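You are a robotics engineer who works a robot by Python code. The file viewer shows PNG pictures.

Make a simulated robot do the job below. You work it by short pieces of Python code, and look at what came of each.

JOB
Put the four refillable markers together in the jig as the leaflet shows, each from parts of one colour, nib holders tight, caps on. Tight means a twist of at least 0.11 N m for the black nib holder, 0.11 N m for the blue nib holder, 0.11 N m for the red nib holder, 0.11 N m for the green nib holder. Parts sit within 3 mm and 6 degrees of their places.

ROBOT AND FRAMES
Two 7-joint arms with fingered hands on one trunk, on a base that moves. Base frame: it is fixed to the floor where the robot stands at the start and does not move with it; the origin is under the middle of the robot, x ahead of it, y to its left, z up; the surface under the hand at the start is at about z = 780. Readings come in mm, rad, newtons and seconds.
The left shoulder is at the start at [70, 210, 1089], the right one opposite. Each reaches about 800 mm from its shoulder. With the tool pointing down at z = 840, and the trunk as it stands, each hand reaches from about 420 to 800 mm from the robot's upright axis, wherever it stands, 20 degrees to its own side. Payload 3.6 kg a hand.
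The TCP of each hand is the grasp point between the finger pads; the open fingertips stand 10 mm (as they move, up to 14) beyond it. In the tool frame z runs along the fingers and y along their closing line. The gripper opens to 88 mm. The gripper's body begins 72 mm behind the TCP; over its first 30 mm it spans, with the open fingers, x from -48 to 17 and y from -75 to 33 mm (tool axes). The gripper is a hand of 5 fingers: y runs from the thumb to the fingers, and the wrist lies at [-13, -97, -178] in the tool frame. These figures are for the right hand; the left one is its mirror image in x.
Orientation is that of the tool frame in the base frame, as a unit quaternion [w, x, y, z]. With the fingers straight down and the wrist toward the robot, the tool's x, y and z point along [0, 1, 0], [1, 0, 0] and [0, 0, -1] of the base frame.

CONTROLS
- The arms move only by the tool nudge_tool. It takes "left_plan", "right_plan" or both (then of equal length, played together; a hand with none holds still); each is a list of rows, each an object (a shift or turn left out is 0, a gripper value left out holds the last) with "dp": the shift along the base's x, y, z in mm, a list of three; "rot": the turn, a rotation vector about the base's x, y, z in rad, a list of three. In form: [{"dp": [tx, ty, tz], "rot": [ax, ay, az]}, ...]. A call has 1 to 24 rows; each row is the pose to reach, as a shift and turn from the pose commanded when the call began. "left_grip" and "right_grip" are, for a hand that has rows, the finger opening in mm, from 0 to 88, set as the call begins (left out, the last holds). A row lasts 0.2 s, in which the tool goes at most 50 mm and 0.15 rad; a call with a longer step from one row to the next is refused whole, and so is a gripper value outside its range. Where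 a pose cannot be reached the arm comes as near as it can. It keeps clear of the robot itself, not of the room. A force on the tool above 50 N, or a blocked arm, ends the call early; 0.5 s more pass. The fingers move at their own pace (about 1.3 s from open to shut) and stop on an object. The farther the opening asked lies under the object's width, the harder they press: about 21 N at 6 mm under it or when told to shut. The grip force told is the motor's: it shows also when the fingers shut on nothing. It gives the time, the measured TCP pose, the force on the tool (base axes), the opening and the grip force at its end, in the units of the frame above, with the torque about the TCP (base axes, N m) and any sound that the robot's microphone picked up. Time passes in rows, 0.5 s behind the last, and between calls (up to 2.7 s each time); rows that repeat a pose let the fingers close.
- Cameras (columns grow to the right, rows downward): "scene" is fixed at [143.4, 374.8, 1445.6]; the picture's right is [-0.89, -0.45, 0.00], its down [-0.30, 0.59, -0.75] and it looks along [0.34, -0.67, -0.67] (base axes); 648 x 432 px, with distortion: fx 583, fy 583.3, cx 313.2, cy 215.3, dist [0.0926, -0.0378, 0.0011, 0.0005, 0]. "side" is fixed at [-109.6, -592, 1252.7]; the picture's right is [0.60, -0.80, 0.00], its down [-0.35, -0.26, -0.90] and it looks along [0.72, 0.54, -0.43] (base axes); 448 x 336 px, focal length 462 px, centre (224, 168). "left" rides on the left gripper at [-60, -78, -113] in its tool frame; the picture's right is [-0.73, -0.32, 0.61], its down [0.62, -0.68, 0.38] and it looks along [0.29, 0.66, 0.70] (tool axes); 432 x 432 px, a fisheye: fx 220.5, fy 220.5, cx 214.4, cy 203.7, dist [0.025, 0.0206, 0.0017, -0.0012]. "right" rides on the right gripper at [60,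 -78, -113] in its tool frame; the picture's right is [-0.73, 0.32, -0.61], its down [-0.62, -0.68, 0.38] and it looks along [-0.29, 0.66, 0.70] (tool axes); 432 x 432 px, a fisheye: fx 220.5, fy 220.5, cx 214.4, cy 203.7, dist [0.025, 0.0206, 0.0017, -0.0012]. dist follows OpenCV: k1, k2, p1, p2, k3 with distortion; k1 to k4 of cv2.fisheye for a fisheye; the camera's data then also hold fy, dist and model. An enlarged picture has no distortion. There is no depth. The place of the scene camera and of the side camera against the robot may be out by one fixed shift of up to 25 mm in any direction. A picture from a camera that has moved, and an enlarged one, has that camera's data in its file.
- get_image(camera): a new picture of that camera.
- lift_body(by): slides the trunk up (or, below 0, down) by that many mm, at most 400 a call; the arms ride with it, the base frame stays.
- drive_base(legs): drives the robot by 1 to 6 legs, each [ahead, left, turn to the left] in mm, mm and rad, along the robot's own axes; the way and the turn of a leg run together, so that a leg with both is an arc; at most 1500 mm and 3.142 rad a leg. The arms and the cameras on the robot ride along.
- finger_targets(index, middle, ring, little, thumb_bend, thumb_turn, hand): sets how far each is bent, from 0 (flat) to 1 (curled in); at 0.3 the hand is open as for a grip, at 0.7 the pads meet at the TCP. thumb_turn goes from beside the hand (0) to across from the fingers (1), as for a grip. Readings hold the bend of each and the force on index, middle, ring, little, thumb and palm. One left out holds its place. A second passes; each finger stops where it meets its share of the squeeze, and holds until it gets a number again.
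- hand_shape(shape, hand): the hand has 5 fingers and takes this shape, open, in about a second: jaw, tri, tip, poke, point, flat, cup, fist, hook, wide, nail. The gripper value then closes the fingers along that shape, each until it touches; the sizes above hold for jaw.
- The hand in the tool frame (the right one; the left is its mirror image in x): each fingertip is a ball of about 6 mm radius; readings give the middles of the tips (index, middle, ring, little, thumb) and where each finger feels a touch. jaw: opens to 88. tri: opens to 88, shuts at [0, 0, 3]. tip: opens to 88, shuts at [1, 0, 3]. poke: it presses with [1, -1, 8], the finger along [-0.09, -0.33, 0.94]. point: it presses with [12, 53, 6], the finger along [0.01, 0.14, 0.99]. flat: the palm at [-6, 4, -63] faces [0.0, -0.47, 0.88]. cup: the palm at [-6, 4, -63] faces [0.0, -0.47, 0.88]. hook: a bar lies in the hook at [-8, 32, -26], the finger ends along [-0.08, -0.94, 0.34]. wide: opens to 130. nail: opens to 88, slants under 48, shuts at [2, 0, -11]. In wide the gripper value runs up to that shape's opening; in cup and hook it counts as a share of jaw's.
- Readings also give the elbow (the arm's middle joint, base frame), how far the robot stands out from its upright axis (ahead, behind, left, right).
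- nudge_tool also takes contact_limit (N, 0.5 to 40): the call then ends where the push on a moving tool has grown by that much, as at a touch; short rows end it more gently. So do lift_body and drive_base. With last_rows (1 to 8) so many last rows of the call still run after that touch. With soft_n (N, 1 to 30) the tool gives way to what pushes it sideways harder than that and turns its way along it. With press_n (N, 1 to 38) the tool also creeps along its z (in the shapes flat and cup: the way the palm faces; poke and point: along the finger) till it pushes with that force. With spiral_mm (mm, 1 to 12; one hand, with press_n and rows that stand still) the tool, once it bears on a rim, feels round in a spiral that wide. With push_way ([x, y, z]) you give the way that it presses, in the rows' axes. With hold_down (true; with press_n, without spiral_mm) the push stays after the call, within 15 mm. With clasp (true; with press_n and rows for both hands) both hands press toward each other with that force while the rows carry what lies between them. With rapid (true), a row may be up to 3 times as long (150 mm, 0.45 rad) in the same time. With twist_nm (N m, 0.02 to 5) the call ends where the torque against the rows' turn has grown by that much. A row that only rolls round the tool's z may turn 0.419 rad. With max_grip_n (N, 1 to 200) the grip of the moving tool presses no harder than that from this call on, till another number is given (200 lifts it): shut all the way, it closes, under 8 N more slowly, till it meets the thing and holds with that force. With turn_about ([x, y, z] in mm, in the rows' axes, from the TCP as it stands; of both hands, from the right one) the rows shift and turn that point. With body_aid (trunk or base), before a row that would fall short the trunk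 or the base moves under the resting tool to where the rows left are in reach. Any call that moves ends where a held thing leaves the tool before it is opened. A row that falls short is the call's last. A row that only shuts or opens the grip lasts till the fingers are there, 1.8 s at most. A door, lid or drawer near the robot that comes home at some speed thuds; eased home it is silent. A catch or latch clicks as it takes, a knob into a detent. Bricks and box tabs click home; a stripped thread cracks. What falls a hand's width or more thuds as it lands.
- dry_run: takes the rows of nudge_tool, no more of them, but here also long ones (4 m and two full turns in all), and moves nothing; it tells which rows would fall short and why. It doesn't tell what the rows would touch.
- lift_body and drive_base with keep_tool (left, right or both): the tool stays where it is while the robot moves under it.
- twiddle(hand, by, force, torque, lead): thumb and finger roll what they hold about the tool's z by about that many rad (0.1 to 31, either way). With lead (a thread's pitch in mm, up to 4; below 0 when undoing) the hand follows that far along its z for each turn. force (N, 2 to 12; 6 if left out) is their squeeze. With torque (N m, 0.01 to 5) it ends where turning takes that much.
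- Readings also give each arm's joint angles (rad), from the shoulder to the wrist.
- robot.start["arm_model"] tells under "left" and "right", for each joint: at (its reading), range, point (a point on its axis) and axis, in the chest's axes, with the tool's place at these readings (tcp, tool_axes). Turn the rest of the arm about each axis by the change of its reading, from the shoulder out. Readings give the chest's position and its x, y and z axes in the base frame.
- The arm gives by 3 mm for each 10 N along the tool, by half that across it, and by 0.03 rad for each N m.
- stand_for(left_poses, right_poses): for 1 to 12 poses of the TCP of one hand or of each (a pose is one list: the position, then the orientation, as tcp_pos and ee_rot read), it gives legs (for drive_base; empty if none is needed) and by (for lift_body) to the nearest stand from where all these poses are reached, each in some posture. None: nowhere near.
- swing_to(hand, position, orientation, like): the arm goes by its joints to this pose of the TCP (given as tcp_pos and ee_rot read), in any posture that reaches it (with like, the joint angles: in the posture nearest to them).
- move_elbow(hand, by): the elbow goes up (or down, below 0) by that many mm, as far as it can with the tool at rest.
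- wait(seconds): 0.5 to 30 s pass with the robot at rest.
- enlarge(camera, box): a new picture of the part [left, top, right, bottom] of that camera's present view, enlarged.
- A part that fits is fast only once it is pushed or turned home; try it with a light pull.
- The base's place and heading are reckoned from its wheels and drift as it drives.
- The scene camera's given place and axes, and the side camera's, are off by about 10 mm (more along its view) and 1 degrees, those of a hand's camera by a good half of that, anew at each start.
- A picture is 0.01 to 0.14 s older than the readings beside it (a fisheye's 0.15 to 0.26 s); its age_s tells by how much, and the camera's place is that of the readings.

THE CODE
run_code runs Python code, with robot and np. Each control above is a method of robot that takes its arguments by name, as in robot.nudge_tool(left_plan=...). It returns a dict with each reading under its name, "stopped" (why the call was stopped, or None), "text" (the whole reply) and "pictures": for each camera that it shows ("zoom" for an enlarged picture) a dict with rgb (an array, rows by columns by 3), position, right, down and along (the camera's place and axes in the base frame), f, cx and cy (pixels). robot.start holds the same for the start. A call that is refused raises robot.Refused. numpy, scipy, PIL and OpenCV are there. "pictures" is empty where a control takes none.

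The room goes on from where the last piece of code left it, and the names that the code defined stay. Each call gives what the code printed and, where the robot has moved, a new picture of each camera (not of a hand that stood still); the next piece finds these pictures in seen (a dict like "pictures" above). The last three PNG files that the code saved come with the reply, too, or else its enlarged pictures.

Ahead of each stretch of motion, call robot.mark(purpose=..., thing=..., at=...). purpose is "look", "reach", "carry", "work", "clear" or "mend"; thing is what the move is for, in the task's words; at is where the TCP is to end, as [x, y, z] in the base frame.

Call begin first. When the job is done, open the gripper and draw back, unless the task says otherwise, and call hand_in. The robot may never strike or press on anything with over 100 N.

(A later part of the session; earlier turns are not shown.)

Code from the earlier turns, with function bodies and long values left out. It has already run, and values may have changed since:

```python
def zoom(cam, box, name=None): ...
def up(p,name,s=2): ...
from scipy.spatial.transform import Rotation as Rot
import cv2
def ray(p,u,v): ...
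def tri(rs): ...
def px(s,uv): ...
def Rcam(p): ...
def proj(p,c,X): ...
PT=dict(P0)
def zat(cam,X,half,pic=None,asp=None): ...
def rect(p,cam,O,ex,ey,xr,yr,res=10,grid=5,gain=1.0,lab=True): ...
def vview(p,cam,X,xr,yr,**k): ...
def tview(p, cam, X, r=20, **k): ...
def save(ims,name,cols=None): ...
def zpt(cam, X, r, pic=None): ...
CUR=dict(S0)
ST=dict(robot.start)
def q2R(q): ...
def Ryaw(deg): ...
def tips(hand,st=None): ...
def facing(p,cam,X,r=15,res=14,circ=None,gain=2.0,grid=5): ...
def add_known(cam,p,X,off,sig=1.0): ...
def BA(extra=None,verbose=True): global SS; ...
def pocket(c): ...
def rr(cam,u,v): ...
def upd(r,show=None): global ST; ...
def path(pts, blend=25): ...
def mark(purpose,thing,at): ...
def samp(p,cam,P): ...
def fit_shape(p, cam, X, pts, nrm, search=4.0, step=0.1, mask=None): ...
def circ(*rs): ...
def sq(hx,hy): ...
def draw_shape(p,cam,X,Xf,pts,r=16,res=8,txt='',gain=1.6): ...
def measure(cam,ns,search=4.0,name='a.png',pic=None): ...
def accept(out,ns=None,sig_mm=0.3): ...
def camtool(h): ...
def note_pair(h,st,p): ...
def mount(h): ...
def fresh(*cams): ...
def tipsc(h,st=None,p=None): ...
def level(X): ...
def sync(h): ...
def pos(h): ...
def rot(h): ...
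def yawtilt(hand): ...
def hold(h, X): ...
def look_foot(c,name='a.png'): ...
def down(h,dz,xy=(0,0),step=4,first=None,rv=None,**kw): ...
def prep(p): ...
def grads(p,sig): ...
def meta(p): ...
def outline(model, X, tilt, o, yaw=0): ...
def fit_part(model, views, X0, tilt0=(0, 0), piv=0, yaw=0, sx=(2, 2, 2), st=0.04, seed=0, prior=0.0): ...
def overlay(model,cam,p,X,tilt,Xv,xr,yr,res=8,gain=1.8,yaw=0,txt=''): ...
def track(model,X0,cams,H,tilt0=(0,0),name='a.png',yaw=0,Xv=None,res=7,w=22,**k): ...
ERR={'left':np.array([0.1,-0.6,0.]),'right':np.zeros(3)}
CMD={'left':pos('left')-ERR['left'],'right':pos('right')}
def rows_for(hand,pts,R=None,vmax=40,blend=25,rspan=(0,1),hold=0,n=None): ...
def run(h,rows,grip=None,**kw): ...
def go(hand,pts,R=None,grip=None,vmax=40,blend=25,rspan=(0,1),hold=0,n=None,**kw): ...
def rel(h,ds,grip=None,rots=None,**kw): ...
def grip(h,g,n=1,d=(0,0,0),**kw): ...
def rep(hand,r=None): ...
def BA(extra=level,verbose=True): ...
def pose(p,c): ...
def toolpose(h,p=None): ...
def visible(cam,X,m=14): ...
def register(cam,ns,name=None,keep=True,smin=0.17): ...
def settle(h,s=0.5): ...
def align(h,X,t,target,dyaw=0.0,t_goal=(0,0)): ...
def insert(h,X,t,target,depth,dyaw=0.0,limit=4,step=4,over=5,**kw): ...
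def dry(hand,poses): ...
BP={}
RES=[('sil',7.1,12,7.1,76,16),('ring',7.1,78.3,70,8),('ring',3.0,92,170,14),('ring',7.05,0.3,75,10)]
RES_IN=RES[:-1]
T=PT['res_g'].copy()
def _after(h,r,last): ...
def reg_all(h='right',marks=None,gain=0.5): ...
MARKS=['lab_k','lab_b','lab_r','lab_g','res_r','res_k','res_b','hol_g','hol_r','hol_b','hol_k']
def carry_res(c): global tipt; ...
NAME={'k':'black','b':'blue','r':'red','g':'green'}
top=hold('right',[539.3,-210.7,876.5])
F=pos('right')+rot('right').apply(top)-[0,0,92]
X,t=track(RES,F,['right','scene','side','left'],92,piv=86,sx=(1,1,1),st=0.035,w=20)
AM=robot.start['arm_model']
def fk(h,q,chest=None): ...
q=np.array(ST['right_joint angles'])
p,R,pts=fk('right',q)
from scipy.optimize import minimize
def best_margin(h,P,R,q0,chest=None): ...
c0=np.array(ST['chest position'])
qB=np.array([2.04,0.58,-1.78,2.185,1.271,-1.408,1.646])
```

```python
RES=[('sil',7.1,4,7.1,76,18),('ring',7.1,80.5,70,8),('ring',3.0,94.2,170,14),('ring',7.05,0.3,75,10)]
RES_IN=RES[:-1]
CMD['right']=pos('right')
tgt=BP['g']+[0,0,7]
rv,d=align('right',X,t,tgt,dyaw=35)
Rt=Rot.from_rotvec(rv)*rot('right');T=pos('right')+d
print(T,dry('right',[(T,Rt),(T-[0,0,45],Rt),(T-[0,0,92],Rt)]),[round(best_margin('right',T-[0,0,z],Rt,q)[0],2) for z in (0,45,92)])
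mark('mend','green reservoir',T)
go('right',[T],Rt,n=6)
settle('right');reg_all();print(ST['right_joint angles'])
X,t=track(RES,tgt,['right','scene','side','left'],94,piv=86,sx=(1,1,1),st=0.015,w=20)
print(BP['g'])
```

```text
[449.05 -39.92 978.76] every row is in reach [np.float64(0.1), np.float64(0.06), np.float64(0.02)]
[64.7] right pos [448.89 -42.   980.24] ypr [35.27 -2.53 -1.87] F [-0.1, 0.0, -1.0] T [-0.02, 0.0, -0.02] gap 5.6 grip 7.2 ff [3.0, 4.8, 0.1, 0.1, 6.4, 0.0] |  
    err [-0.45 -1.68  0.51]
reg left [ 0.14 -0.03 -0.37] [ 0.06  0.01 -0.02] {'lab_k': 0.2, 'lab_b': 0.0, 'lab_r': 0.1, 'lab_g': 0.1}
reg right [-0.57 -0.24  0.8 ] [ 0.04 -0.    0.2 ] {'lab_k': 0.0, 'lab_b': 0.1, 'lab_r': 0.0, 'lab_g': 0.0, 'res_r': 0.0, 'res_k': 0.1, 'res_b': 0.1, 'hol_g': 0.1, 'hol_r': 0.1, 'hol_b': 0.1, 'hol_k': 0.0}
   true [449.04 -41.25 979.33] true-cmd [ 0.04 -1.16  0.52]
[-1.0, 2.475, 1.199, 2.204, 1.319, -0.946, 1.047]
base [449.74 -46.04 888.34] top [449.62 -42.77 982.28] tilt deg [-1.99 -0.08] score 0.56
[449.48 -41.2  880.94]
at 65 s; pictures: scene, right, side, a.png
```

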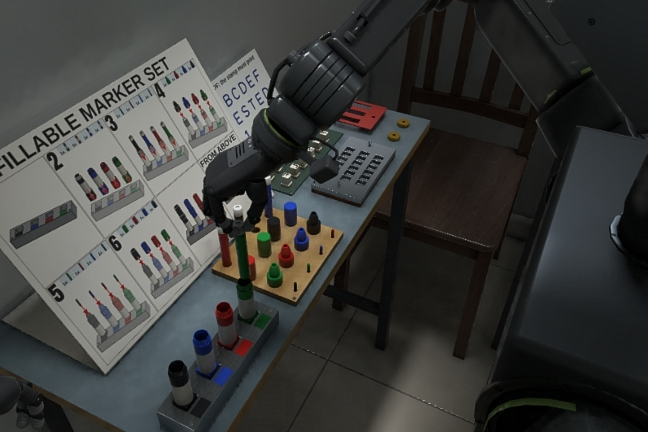

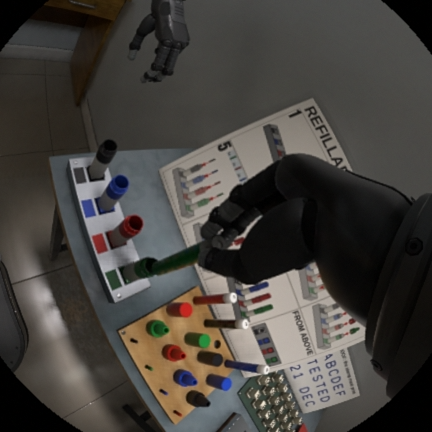

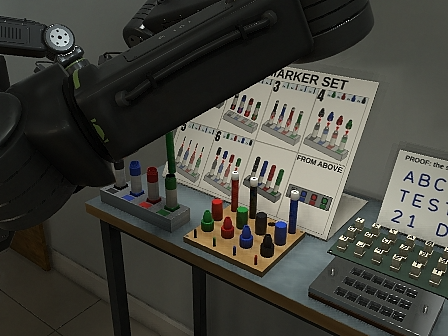

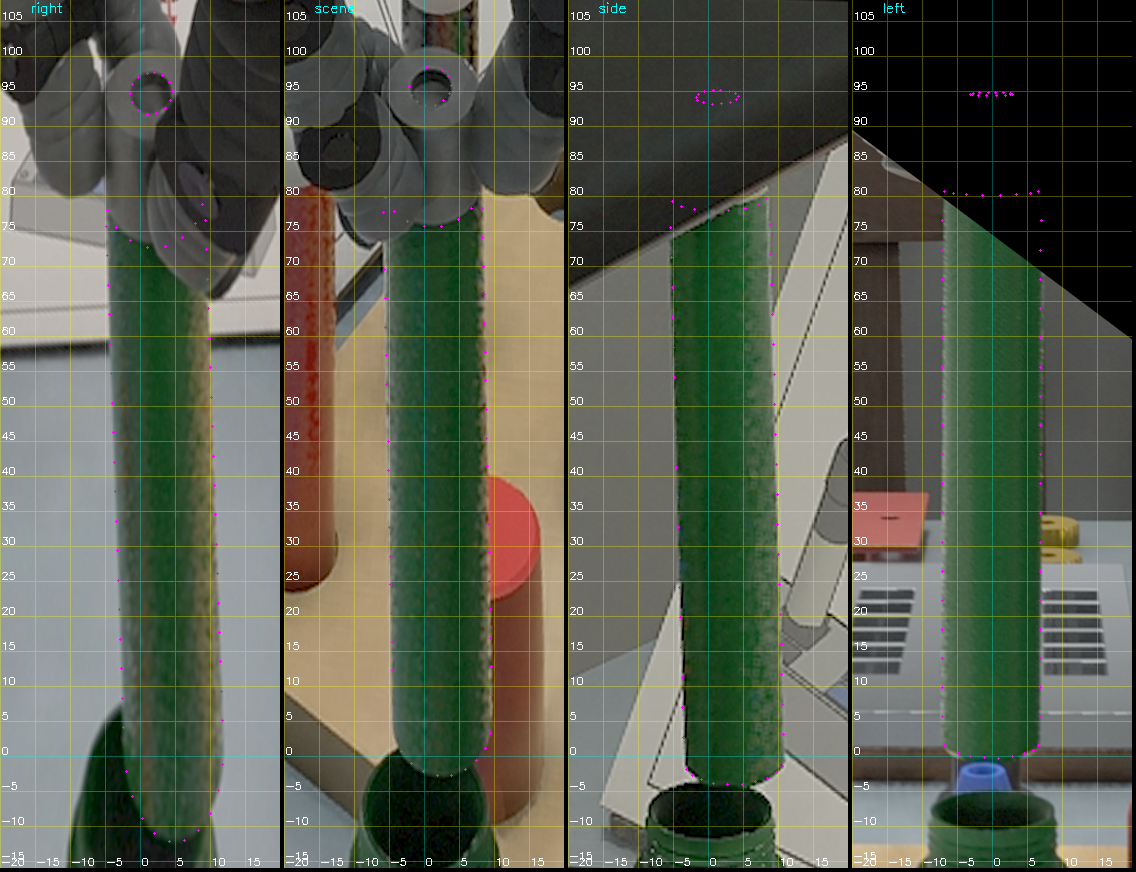

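```python
print(ST['right_fingertips'])
settle('right',1.0);reg_all();rep('right');print(ST['right_fingertips'])
X,t=track(RES,X,['right','scene','side','left'],94,tilt0=t,piv=86,sx=(.7,.7,.7),st=0.015,w=20,name=None)
```

```text
[[6.6, 7.0, 3.3], [-6.9, 8.7, 4.1], [-21.1, -4.1, -55.2], [-30.6, -3.7, -59.0], [-0.3, -11.1, 2.9]]
reg left [ 0.15 -0.02 -0.4 ] [ 0.06  0.01 -0.03] {'lab_k': 0.2, 'lab_b': 0.0, 'lab_r': 0.0, 'lab_g': 0.1}
reg right [-0.58 -0.22  0.8 ] [0.02 0.   0.22] {'lab_k': 0.1, 'lab_b': 0.0, 'lab_r': 0.1, 'lab_g': 0.0, 'res_r': 0.0, 'res_k': 0.0, 'res_b': 0.0, 'hol_g': 0.1, 'hol_r': 0.1, 'hol_b': 0.1, 'hol_k': 0.0}
   true [448.98 -41.18 979.2 ] true-cmd [-0.04 -0.51  0.13]
[66.2] right pos [448.98 -41.18 979.2 ] ypr [35.1  -2.48 -1.68] F [-0.5, 1.0, -0.8] T [-0.02, 0.0, -0.02] gap 5.6 grip 6.9 ff [3.0, 4.6, 0.0, 0.0, 6.4, 0.0] |  
[[6.6, 7.0, 3.3], [-6.9, 8.7, 4.1], [-21.1, -4.1, -55.2], [-30.6, -3.7, -59.0], [-0.3, -11.1, 2.9]]
base [449.84 -46.02 888.2 ] top [449.66 -42.81 982.15] tilt deg [-1.96 -0.11] score 0.57
at 66 s; pictures: scene, side, 515_zoom.png, 516_zoom.png, 517_zoom.png
```

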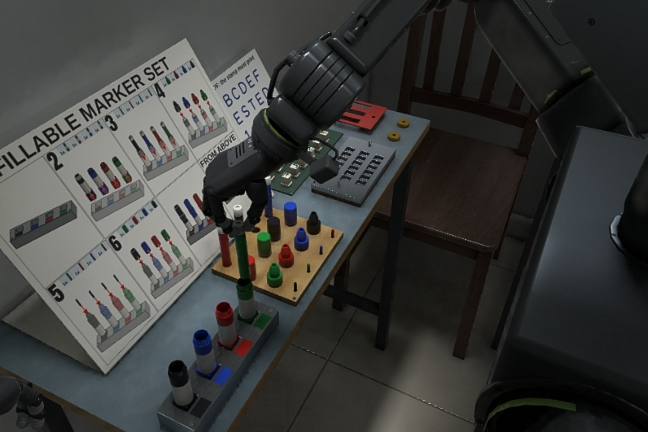

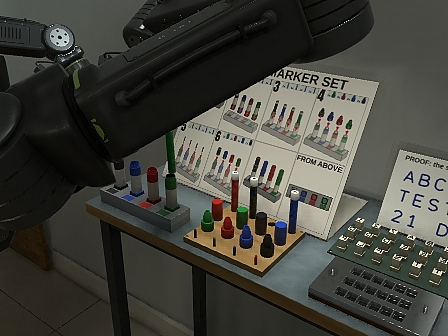

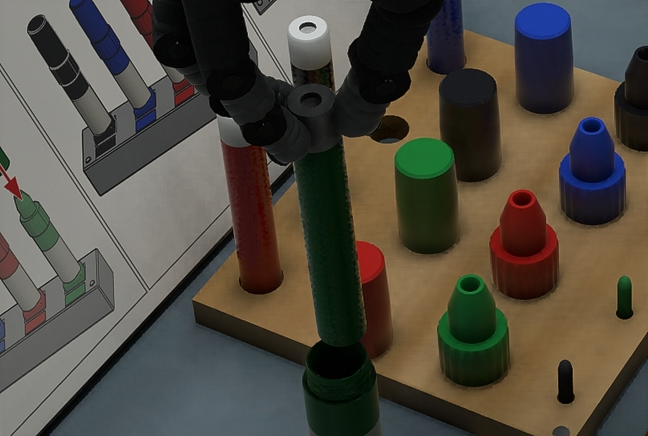

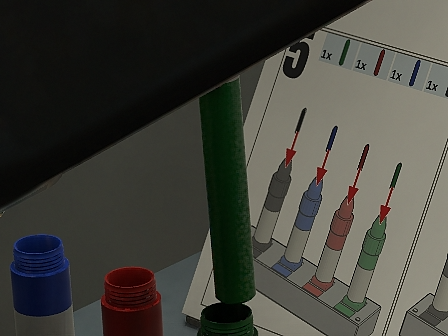

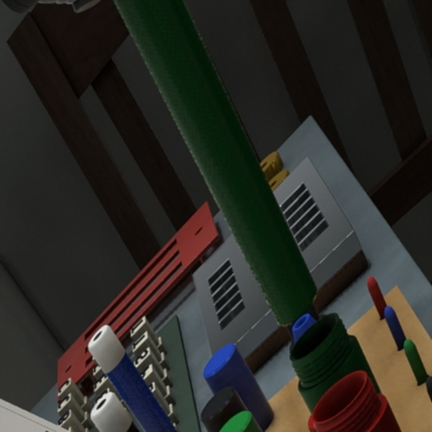

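```python
def insert_res(c,X,t):
    rv,d=align('right',X,t,BP[c]);print('rv',np.degrees(rv),'d',d)
    gap=-d[2];end=891.8-pos('right')[2]
    zs=[-gap*0.25,-gap*0.5,-gap*0.75]+list(np.linspace(-gap,end,18));w=[0.55]+[1]*(len(zs)-1)
    mark('carry',NAME[c]+' reservoir',pos('right')+[d[0],d[1],end])
    return rel('right',[[d[0]*k,d[1]*k,z] for z,k in zip(zs,w)],rots=[rv*k for k in w],contact_limit=2.5)
insert_res('g',X,t)
settle('right');reg_all();print(ST['right_joint angles'])
def views(X,cams,xr=(-25,25),yr=(-25,35),res=8,name='a.png',r=None):
    X=np.array(X,float);r=r or max(abs(xr[0]),xr[1],(yr[1]-yr[0])/2)*1.25
    ims=[]
    for c in cams:
        im=vview(zpt(c,X+[0,0,(yr[0]+yr[1])/2],r),c,X,xr,yr,res=res,gain=1.8);cv2.putText(im,c,(30,12),0,0.45,(0,255,255),1);ims.append(im)
    save(ims,name)
views(BP['g'],['right','scene','left'])
```

```text
rv [1.96 0.11 0.  ] d [-0.18  1.71 -7.15]
[70.9] right pos [447.31 -41.72 890.32] ypr [35.2  -2.18 -0.26] F [-0.4, 0.8, 0.3] T [-0.01, -0.01, -0.04] gap 5.7 grip 6.9 ff [3.3, 5.1, 0.1, 0.0, 6.5, 0.1] |  
    err [-2.16 -2.34 -0.77]
reg left [ 0.18  0.01 -0.39] [ 0.06  0.01 -0.03] {'lab_k': 0.1, 'lab_b': 0.2, 'lab_r': 0.1, 'lab_g': 0.2}
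reg right [ 0.43 -1.08 -0.83] [0.1  0.03 0.17] {'lab_k': 0.1, 'lab_b': 0.1, 'lab_r': 0.1, 'lab_g': 0.1, 'res_r': 0.1, 'res_k': 0.1, 'res_b': 0.0, 'hol_g': 0.0, 'hol_r': 0.1, 'hol_b': 0.0}
   true [447.21 -40.81 891.71] true-cmd [-1.39 -1.36  0.05]
[-1.112, 2.527, 0.997, 2.238, 0.953, -0.808, 1.307]
at 71 s; pictures: scene, right, side, a.png
```

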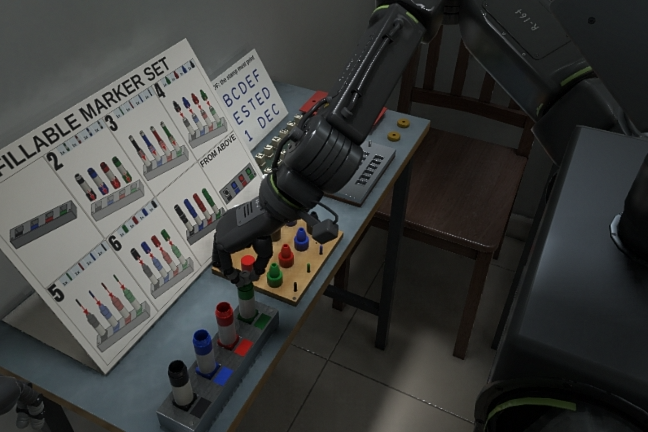

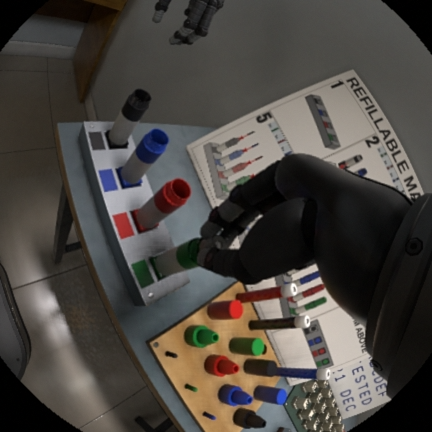

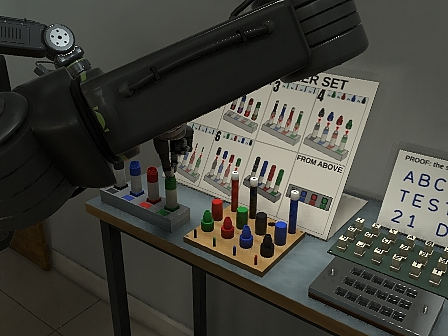

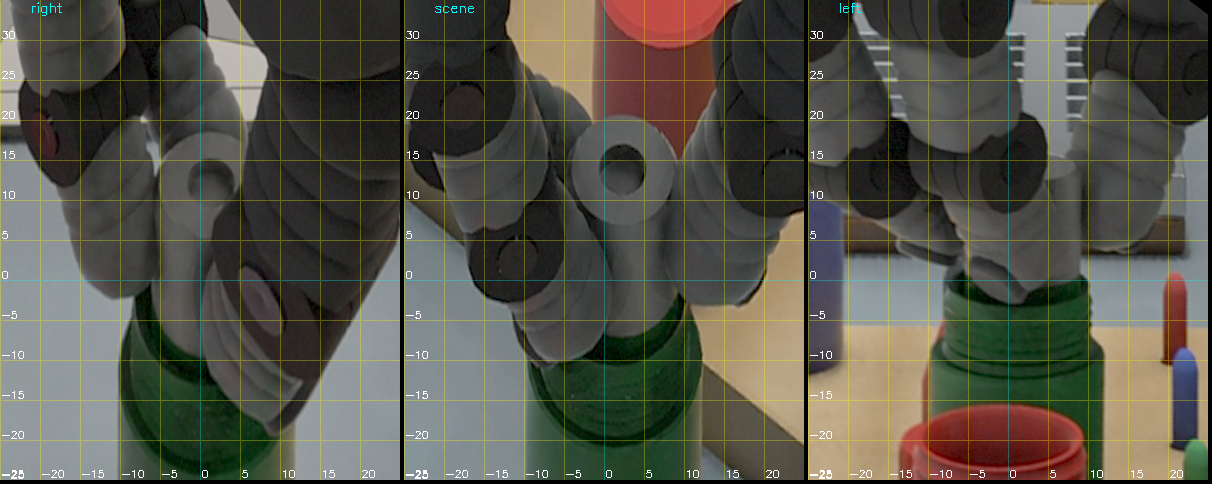

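```python
mark('clear','green reservoir',[480,-130,985])
grip('right',32)
p0=CMD['right']
go('right',[[p0[0],p0[1],935],[480,-150,985]],Ryaw(20),blend=35)
fresh();views(BP['g'],['scene','left','side'])
G=np.array([540.5,-253.7,965]);Rg=Ryaw(10)
m,qg=best_margin('right',G,Rg,qB);print(m,qg)
def quat(R): x,y,z,w=R.as_quat();return [float(w),float(x),float(y),float(z)]
mark('reach','blue reservoir',[540.5,-253.7,873])
try:
    r=robot.swing_to(hand='right',position=G.tolist(),orientation=quat(Rg),like=qg.tolist())
    _after('right',r,None);print(ST['right_joint angles'],ST['right_elbow'])
except robot.Refused as e: print('refused',e)
```

```text
[73.1] right pos [447.09 -41.75 890.54] ypr [35.19 -2.17 -0.27] F [0.4, -0.3, 0.0] T [-0.01, 0.04, -0.01] gap 29.2 grip 0.1 ff [0.1, 0.0, 0.0, 0.0, 0.0, 0.0] |  
    err [-1.41 -1.5  -0.56]
    tips [[7.1, 22.1, 4.3], [-6.8, 22.5, 4.6], [-21.2, -5.4, -47.0], [-30.0, -7.2, -52.2], [0.5, -23.2, 2.9]]
[75.1] right pos [ 478.05 -148.68  984.42] ypr [19.94  0.24  0.43] F [0.3, -0.6, -0.8] T [0.02, -0.02, 0.0] gap 29.0 grip 0.0 ff [0.1, 0.0, 0.0, 0.0, 0.1, 0.0] |  
    err [-1.83  1.16 -0.59]
0.4601420995525281 [ 2.15  1.07 -2.11  1.93  1.39 -0.95  0.76]
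[79.5] right pos [ 540.93 -253.83  965.59] ypr [9.86 0.15 0.03] F [0.0, -0.6, -0.8] T [0.0, 0.01, 0.03] gap 29.0 grip 0.1 ff [0.0, 0.0, 0.0, 0.1, 0.1, 0.0] |  
    err [0. 0. 0.]
[2.112, 1.084, -2.047, 1.941, 1.374, -0.988, 0.761] [220.9, -469.0, 1163.5]
at 80 s; pictures: scene, right, side, a.png
```

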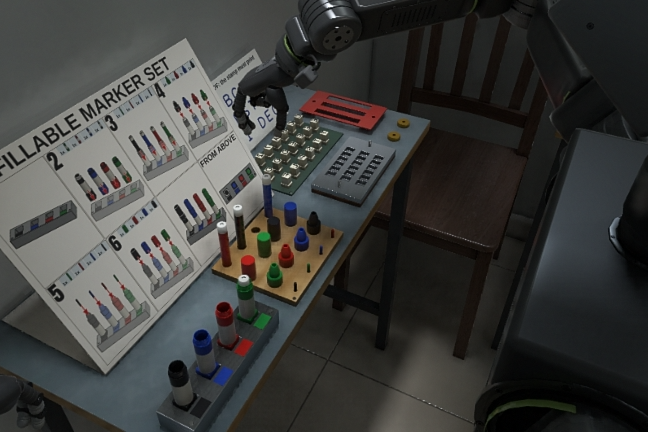

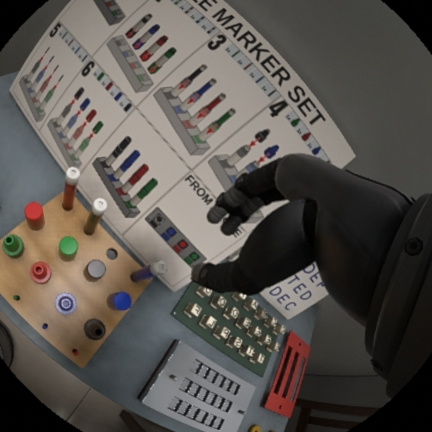

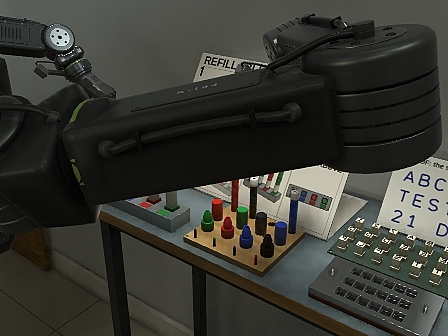

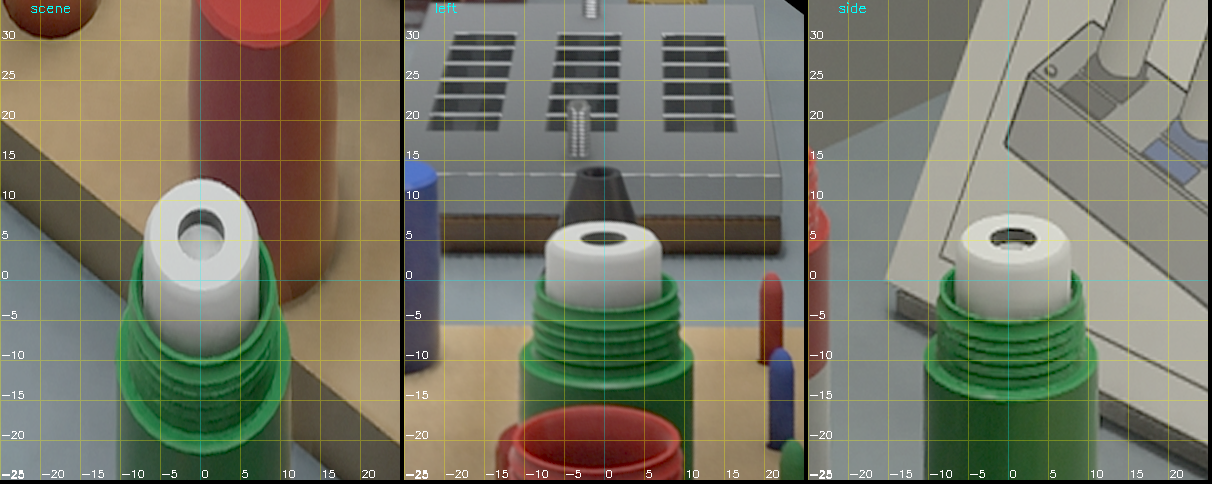

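```python
settle('right');reg_all(gain=0.7)
def pick_res(c,via=(),yaw=10):
    T=PT['res_'+c].copy();T[2]=873
    mark('reach',NAME[c]+' reservoir',T)
    go('right',list(via)+[T],Ryaw(yaw),vmax=45 if via else 30,blend=[30]*(len(via)-1)+[28] if via else 25,rspan=(0.1,0.8))
    grip('right',0,max_grip_n=7)
    print(ST['right_joint angles'])
def carry_res(c,yaw=10,lead=(-45,25)):
    p0=CMD['right'];T=np.r_[BP[c][:2]+[0.3,0.3],979]
    print(dry('right',[([p0[0],p0[1],985],Ryaw(yaw)),(T,Ryaw(yaw)),(T-[0,0,88],Ryaw(yaw))]))
    mark('carry',NAME[c]+' reservoir',[T[0],T[1],892])
    go('right',[[p0[0],p0[1],950],[p0[0]+lead[0],p0[1]+lead[1],992],[T[0],T[1],992],T],Ryaw(yaw),blend=[35,40,12],vmax=45)
    settle('right');reg_all();print(ST['right_joint angles'])
    F=pos('right')-[0,0,90.7]
    X,t=track(RES,F,['right','scene','left'],94,piv=86,sx=(1,1,1),st=0.035,w=20,name=None)
    X,t=track(RES,X,['right','scene','left'],94,tilt0=t,piv=86,sx=(.6,.6,.6),st=0.01,w=20,Xv=BP[c]+[0,0,7]);print('barrel',BP[c])
    return X,t
pick_res('b')
MARKS.remove('res_b')
X,t=carry_res('b')
```

```text
reg left [ 0.17 -0.22 -0.28] [ 0.04  0.02 -0.01] {'lab_k': 0.1, 'lab_b': 0.1, 'lab_r': 0.1, 'lab_g': 0.1}
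reg right [-0.2  -0.28  0.53] [0.03 0.01 0.04] {'res_r': 0.1, 'res_k': 0.0, 'res_b': 0.1, 'hol_r': 0.1, 'hol_b': 0.0, 'hol_k': 0.0}
   true [ 541.39 -253.68  965.26] true-cmd [ 0.92  0.29 -0.39]
[81.5] right pos [ 539.9  -255.77  873.56] ypr [10.3  -0.2   0.12] F [0.1, -1.2, 0.4] T [0.02, 0.02, 0.0] gap 29.0 grip 0.1 ff [0.0, 0.0, 0.1, 0.0, 0.1, 0.0] |  
    err [-1.12 -1.93  0.58]
[83.0] right pos [ 540.12 -255.79  873.68] ypr [10.29 -0.22  0.12] F [1.0, -0.1, -0.2] T [-0.02, -0.01, -0.03] gap 5.4 grip 4.6 ff [3.1, 1.4, 0.1, 0.1, 4.4, 0.1] |  
    err [-0.8  -1.75  0.63]
    tips [[7.9, 7.5, 3.3], [-6.7, 7.4, 3.6], [-20.2, -5.8, -47.0], [-29.5, -6.8, -52.7], [0.5, -13.4, 3.6]]
[1.922, 1.089, -2.117, 1.958, 1.117, -0.817, 0.904]
every row is in reach
[86.8] right pos [449.35  55.08 978.51] ypr [10.22  0.11 -0.25] F [0.0, 0.4, 0.4] T [0.01, 0.01, 0.0] gap 4.1 grip 6.9 ff [5.5, 2.2, 0.0, 0.0, 7.2, 0.1] |  
    err [-0.08  0.6  -0.25]
reg left [ 0.47  0.84 -0.19] [-0.02  0.02  0.  ] {'lab_k': 0.2, 'lab_b': 0.1, 'lab_r': 0.0, 'lab_g': 0.2}
reg right [-0.   -1.55 -0.1 ] [0.13 0.05 0.17] {'lab_k': 0.1, 'lab_b': 0.1, 'lab_r': 0.0, 'res_r': 0.2, 'res_k': 0.2, 'hol_g': 0.1, 'hol_r': 0.0, 'hol_b': 0.1, 'hol_k': 0.0}
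   true [450.36  56.53 979.29] true-cmd [0.51 1.38 0.32]
[2.157, 0.225, -1.894, 1.984, 1.358, -1.183, 1.66]
base [448.22  56.69 888.46] top [448.93  57.49 982.45] tilt deg [-0.49  0.44] score 0.59
base [448.21  56.7  888.38] top [448.94  57.42 982.38] tilt deg [-0.44  0.45] score 0.60
barrel [449.56  54.79 881.01]
at 87 s; pictures: scene, right, side, a.png
```

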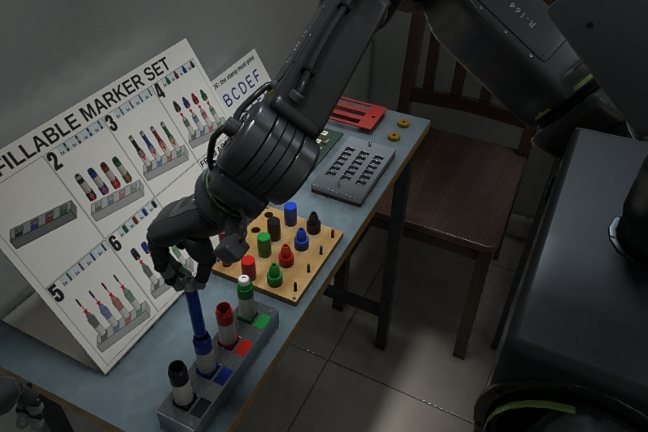

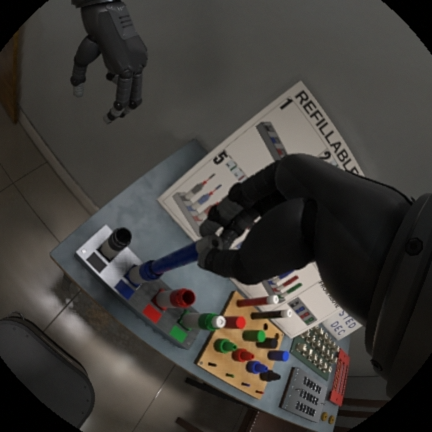

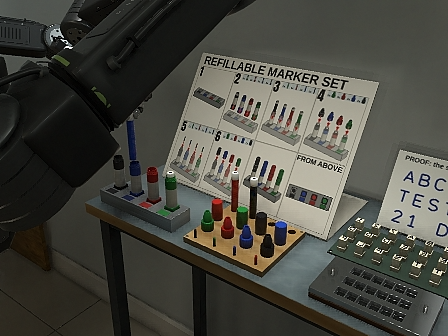

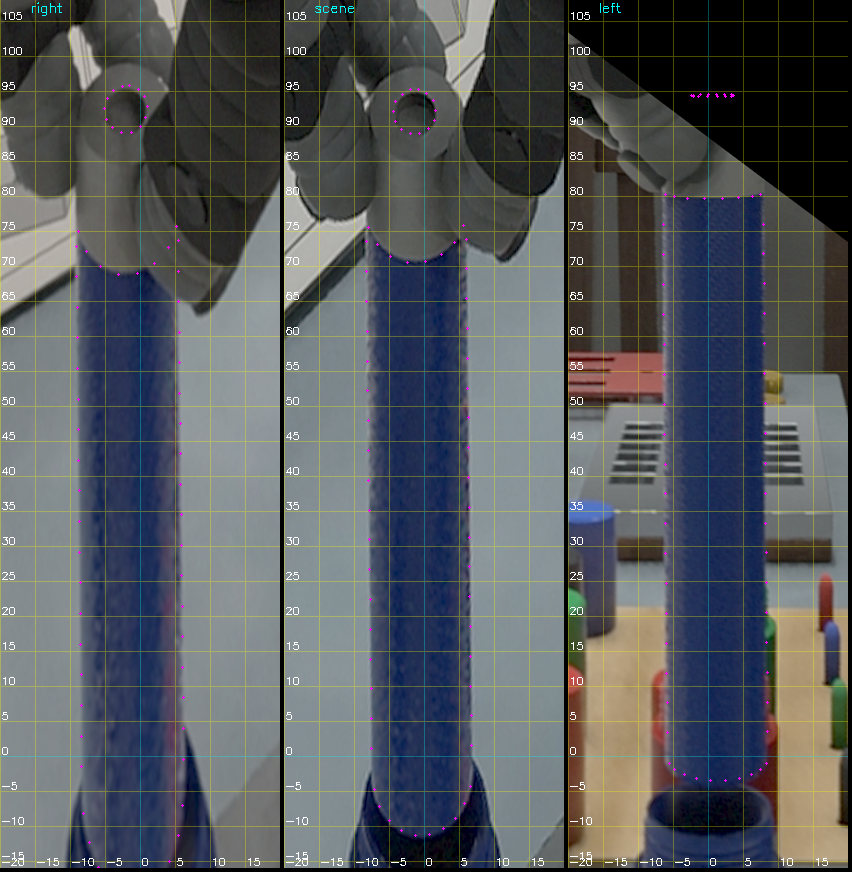

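```python
r=insert_res('b',X,t)
fresh();views(BP['b'],['right','scene','left'])
```

```text
rv [ 0.44 -0.45  0.  ] d [ 0.64 -2.61 -7.37]
[92.1] right pos [450.92  53.79 891.09] ypr [ 9.76 -0.4   0.04] F [-0.6, 0.1, 0.2] T [0.01, 0.02, -0.03] gap 4.0 grip 6.7 ff [6.1, 2.2, 0.1, 0.1, 6.8, 0.0] |  
    err [ 0.07  0.26 -0.3 ]
at 92 s; pictures: scene, right, side, a.png
```

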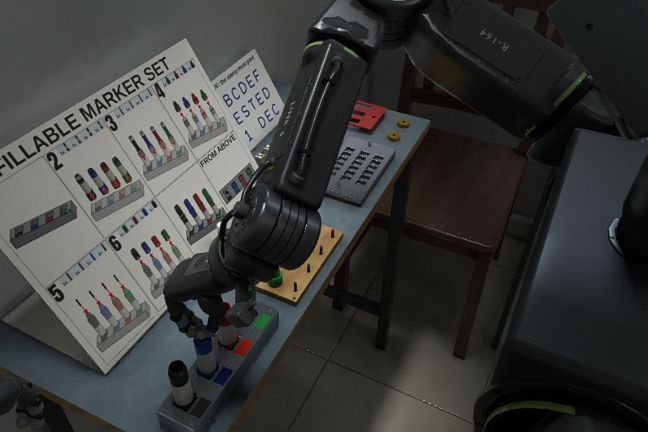

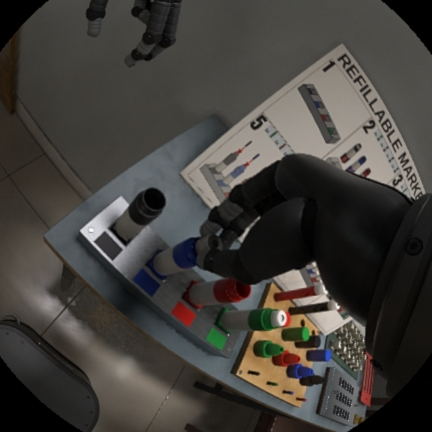

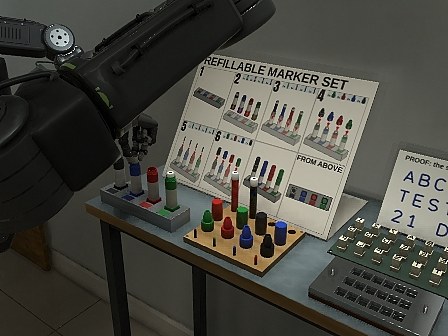

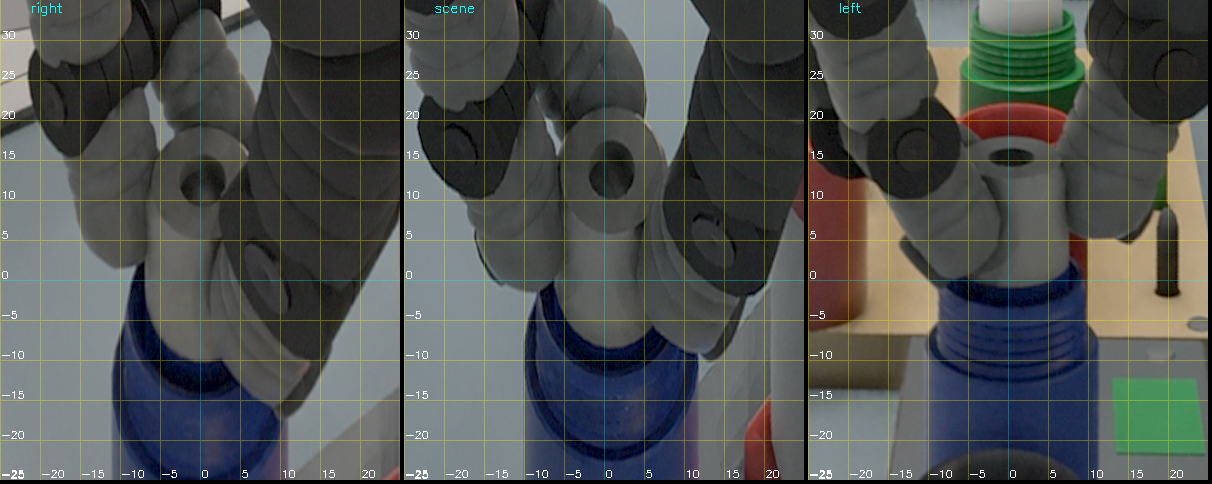

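```python
def next_res(prev,c):
    mark('clear',NAME[prev]+' reservoir',CMD['right']+[0,0,25])
    grip('right',32)
    p0=CMD['right'];T=PT['res_'+c]
    pick_res(c,via=[[p0[0],p0[1],925],[T[0],T[1],925]])
    MARKS.remove('res_'+c)
    return carry_res(c)
X,t=next_res('b','r')
```

```text
[93.8] right pos [450.91  53.96 891.  ] ypr [ 9.78 -0.39  0.03] F [0.4, -0.2, -0.5] T [0.03, -0.01, 0.01] gap 33.4 grip 0.0 ff [0.0, 0.0, 0.0, 0.0, 0.0, 0.0] |  
    err [ 0.05  0.37 -0.31]
    tips [[8.4, 22.2, 2.2], [-7.2, 23.0, 2.4], [-21.1, -6.1, -48.3], [-30.2, -7.4, -53.4], [-0.3, -22.8, 1.4]]
[96.3] right pos [ 540.45 -124.76  870.19] ypr [ 9.92 -0.12  0.26] F [0.0, -0.7, 0.7] T [0.0, -0.02, -0.02] gap 33.6 grip 0.1 ff [0.1, 0.0, 0.0, 0.1, 0.0, 0.0] |  
    err [ 0.76  0.28 -3.2 ]
[98.0] right pos [ 540.48 -124.67  870.16] ypr [ 9.9  -0.12  0.26] F [0.3, 0.2, 0.2] T [-0.01, -0.03, 0.02] gap 5.7 grip 5.1 ff [1.9, 4.7, 0.1, 0.1, 5.3, 0.0] |  
    err [ 0.7  0.4 -2.9]
    tips [[7.7, 7.4, 3.5], [-8.2, 7.7, 4.1], [-20.9, -6.6, -47.9], [-29.2, -7.6, -53.3], [-0.5, -14.5, 2.3]]
[1.95, 0.691, -2.169, 1.963, 1.012, -0.878, 1.372]
every row is in reach
[100.5] right pos [449.96   7.33 977.29] ypr [10.25  0.3   0.06] F [0.1, 0.3, -1.1] T [0.0, 0.0, 0.0] gap 5.5 grip 5.0 ff [2.6, 5.4, 0.0, 0.0, 5.7, 0.0] |  
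    err [ 0.42  1.   -1.55]
reg left [ 0.52  0.68 -0.19] [-0.03  0.03  0.01] {'lab_k': 0.3, 'lab_b': 0.1, 'lab_r': 0.1, 'lab_g': 0.2}
reg right [-0.09 -1.07  0.04] [0.11 0.01 0.1 ] {'lab_k': 0.0, 'lab_b': 0.0, 'lab_r': 0.1, 'res_k': 0.2, 'hol_g': 0.1, 'hol_r': 0.0, 'hol_b': 0.0, 'hol_k': 0.1}
   true [450.67   8.39 977.47] true-cmd [ 0.66  1.13 -1.37]
[2.185, 0.377, -1.948, 2.105, 1.326, -1.145, 1.632]
base [446.56  12.11 890.  ] top [448.01   7.65 983.88] tilt deg [2.72 0.88] score 0.57
base [446.56  12.07 890.02] top [447.95   7.57 983.9 ] tilt deg [2.75 0.85] score 0.57
barrel [449.66   6.87 880.97]
at 101 s; pictures: scene, right, side, a.png
```

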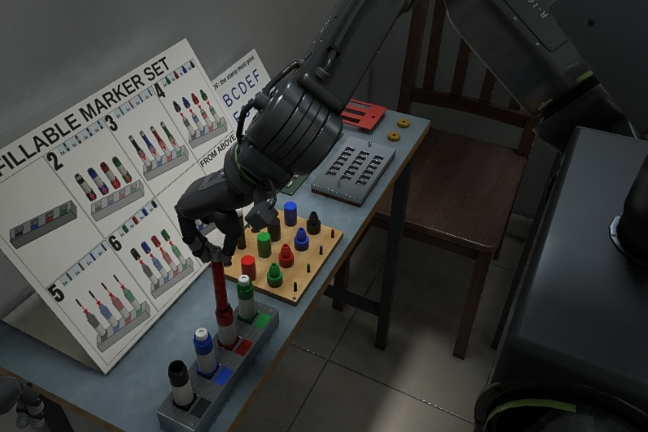

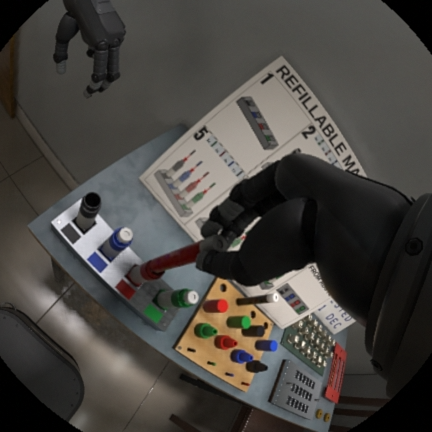

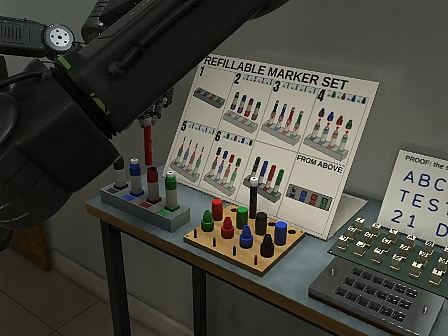

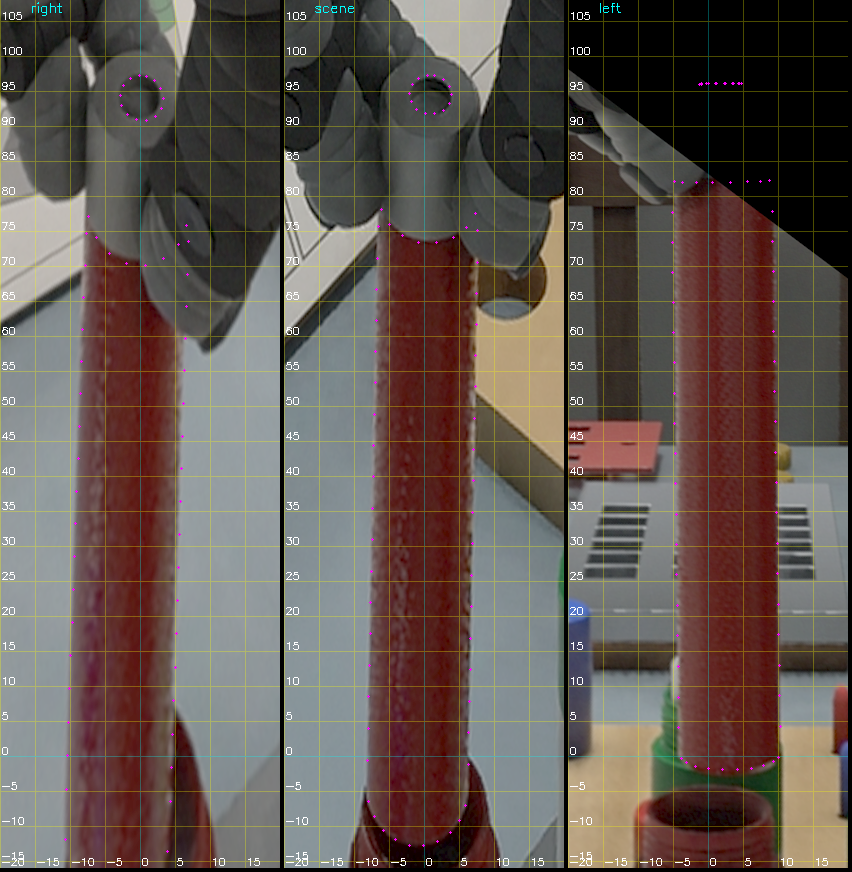

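```python
def upright_res(c,X,t):
    tgt=BP[c]+[0,0,4]
    rv,d=align('right',X,t,tgt)
    rel('right',[d*0.5,d],rots=[rv*0.5,rv])
    settle('right');reg_all()
    X,t=track(RES,tgt,['right','scene','left'],94,piv=86,sx=(.7,.7,.7),st=0.015,w=20,name='b.png');print('barrel',BP[c])
    return X,t
X,t=upright_res('r',X,t)
if np.linalg.norm(np.degrees(t))<1.5 and np.linalg.norm((X-BP['r'])[:2])<2.5:
    r=insert_res('r',X,t)
    fresh();views(BP['r'],['right','scene','left'])
```

```text
[102.1] right pos [451.26   6.86 971.42] ypr [10.33 -0.82 -2.32] F [-0.4, 0.5, 0.1] T [-0.01, 0.01, 0.03] gap 5.3 grip 6.4 ff [2.7, 6.8, 0.0, 0.0, 7.2, 0.0] |  
    err [-0.66 -0.29 -0.92]
reg left [ 0.5   0.74 -0.18] [-0.04  0.02 -0.  ] {'lab_k': 0.3, 'lab_b': 0.1, 'lab_r': 0.0, 'lab_g': 0.2}
reg right [ 0.67 -0.6  -1.17] [0.01 0.14 0.02] {'lab_k': 0.2, 'lab_b': 0.1, 'lab_r': 0.1, 'res_k': 0.2, 'hol_g': 0.0, 'hol_r': 0.0, 'hol_b': 0.0, 'hol_k': 0.0}
   true [451.24   7.15 973.19] true-cmd [-0.84  0.36  0.05]
base [447.95   5.71 885.84] top [449.1    6.2  979.83] tilt deg [-0.3  0.7] score 0.57
barrel [449.66   6.87 880.97]
rv [ 0.3 -0.7  0. ] d [ 0.65  0.7  -4.83]
[107.3] right pos [451.46   6.56 892.22] ypr [10.25 -1.15 -2.18] F [0.4, 0.6, -0.8] T [0.02, 0.01, 0.0] gap 5.2 grip 6.8 ff [2.6, 4.8, 0.0, 0.0, 6.6, 0.1] |  
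    err [-0.47 -0.69  0.53]
at 107 s; pictures: scene, right, side, b.png, a.png
```

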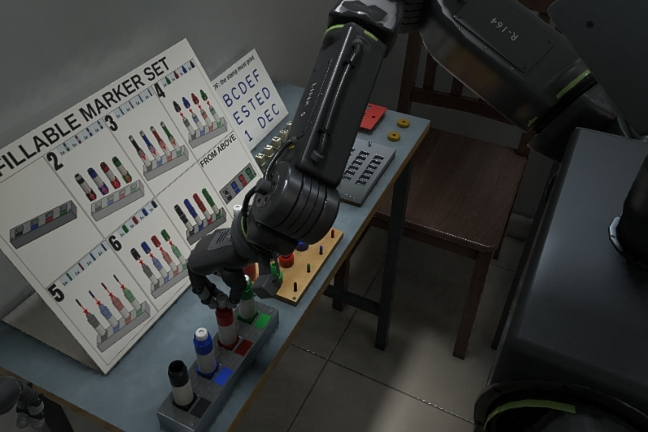

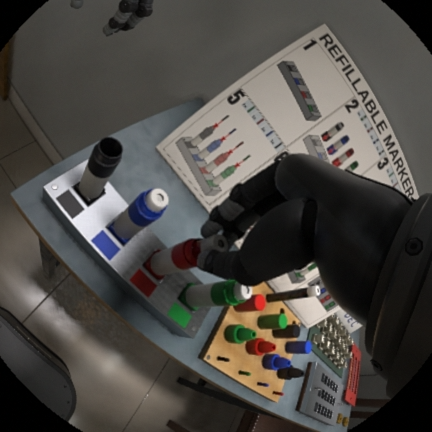

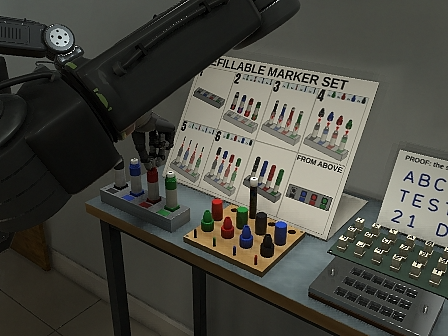

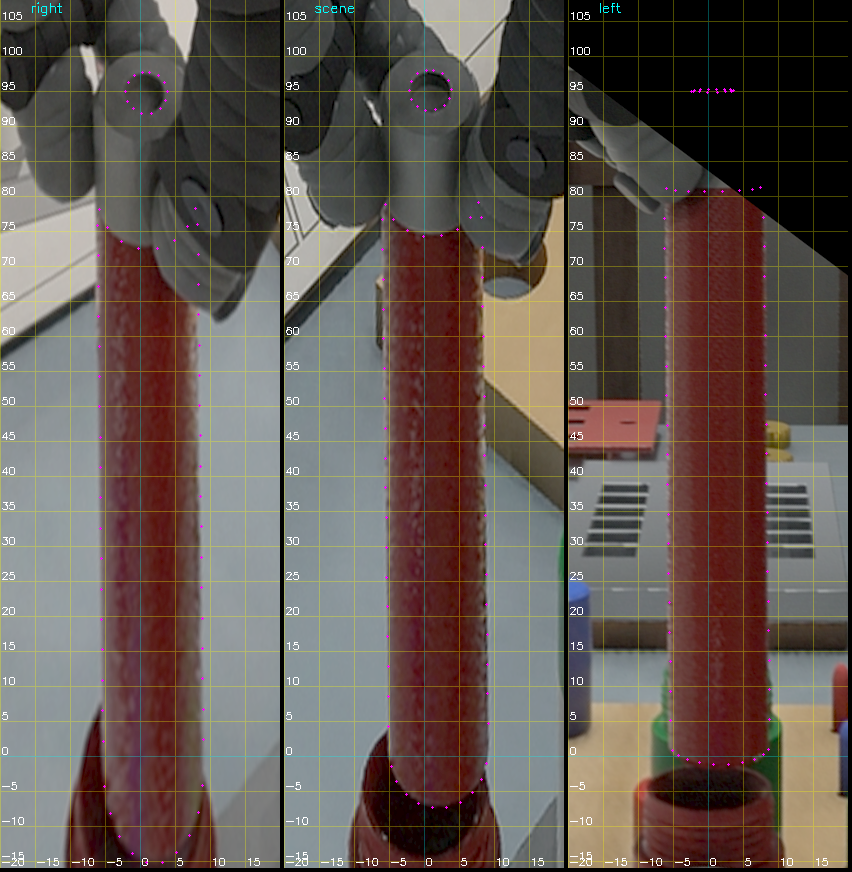

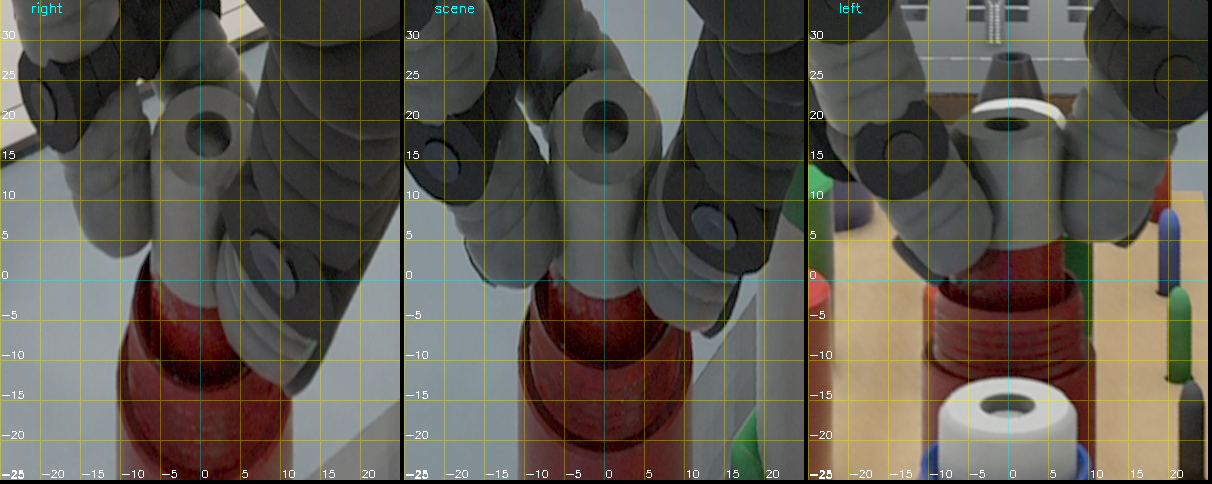

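```python
PT['res_k_save']=PT['res_k'].copy()
def pick_res(c,via=(),yaw=10):
    T=PT['res_'+c].copy();T[2]=874.5
    mark('reach',NAME[c]+' reservoir',T)
    go('right',list(via)+[T],Ryaw(yaw),vmax=45,blend=[30,28],rspan=(0.1,0.8))
    grip('right',0,max_grip_n=7)
X,t=next_res('r','k')
```

```text
[109.1] right pos [451.52   6.73 892.14] ypr [10.28 -1.16 -2.18] F [-0.5, -0.6, 0.4] T [-0.01, 0.01, -0.03] gap 30.2 grip 0.1 ff [0.0, 0.0, 0.0, 0.0, 0.0, 0.0] |  
    err [-0.4  -0.44  0.44]
    tips [[6.7, 22.6, 3.0], [-7.6, 22.4, 3.9], [-20.2, -6.2, -46.0], [-30.3, -6.0, -52.3], [0.1, -22.8, 3.3]]
[111.6] right pos [ 542.59 -169.71  876.01] ypr [ 9.76 -0.19 -0.09] F [-0.1, 0.1, -0.1] T [-0.01, 0.03, -0.02] gap 30.2 grip 0.1 ff [0.0, 0.1, 0.0, 0.1, 0.1, 0.0] |  
    err [ 1.78 -1.7   1.4 ]
[113.5] right pos [ 542.58 -169.49  875.91] ypr [ 9.77 -0.19 -0.09] F [-0.2, 0.0, 1.2] T [0.02, 0.03, 0.0] gap 5.0 grip 5.6 ff [4.5, 3.2, 0.0, 0.0, 5.4, 0.1] |  
    err [ 1.55 -1.32  1.16]
    tips [[7.8, 11.3, 3.7], [-8.1, 6.0, 3.1], [-21.0, -5.7, -49.2], [-29.6, -5.9, -54.2], [0.2, -9.6, 3.1]]
every row is in reach
[117.7] right pos [448.94 101.9  980.39] ypr [10.11  0.02 -0.09] F [0.2, -0.4, -0.8] T [0.02, -0.01, 0.02] gap 4.6 grip 7.0 ff [5.6, 2.7, 0.0, 0.1, 6.7, 0.0] |  
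    err [-0.46 -1.33  1.4 ]
reg left [ 0.51  0.82 -0.19] [-0.04  0.02  0.  ] {'lab_k': 0.2, 'lab_b': 0.0, 'lab_r': 0.0, 'lab_g': 0.2}
reg right [ 0.13 -1.71 -0.33] [0.02 0.05 0.01] {'lab_k': 0.2, 'lab_b': 0.1, 'lab_r': 0.0, 'lab_g': 0.2, 'hol_g': 0.1, 'hol_r': 0.1, 'hol_b': 0.1, 'hol_k': 0.1}
   true [450.32 101.92 979.67] true-cmd [ 0.99 -0.87  0.53]
[2.121, 0.087, -1.854, 1.857, 1.372, -1.216, 1.67]
base [446.67 104.77 887.17] top [450.71 104.5  981.09] tilt deg [0.17 2.46] score 0.65
base [446.72 104.69 887.22] top [450.73 104.64 981.13] tilt deg [0.03 2.45] score 0.65
barrel [449.08 102.63 880.87]
at 118 s; pictures: scene, right, side, a.png
```

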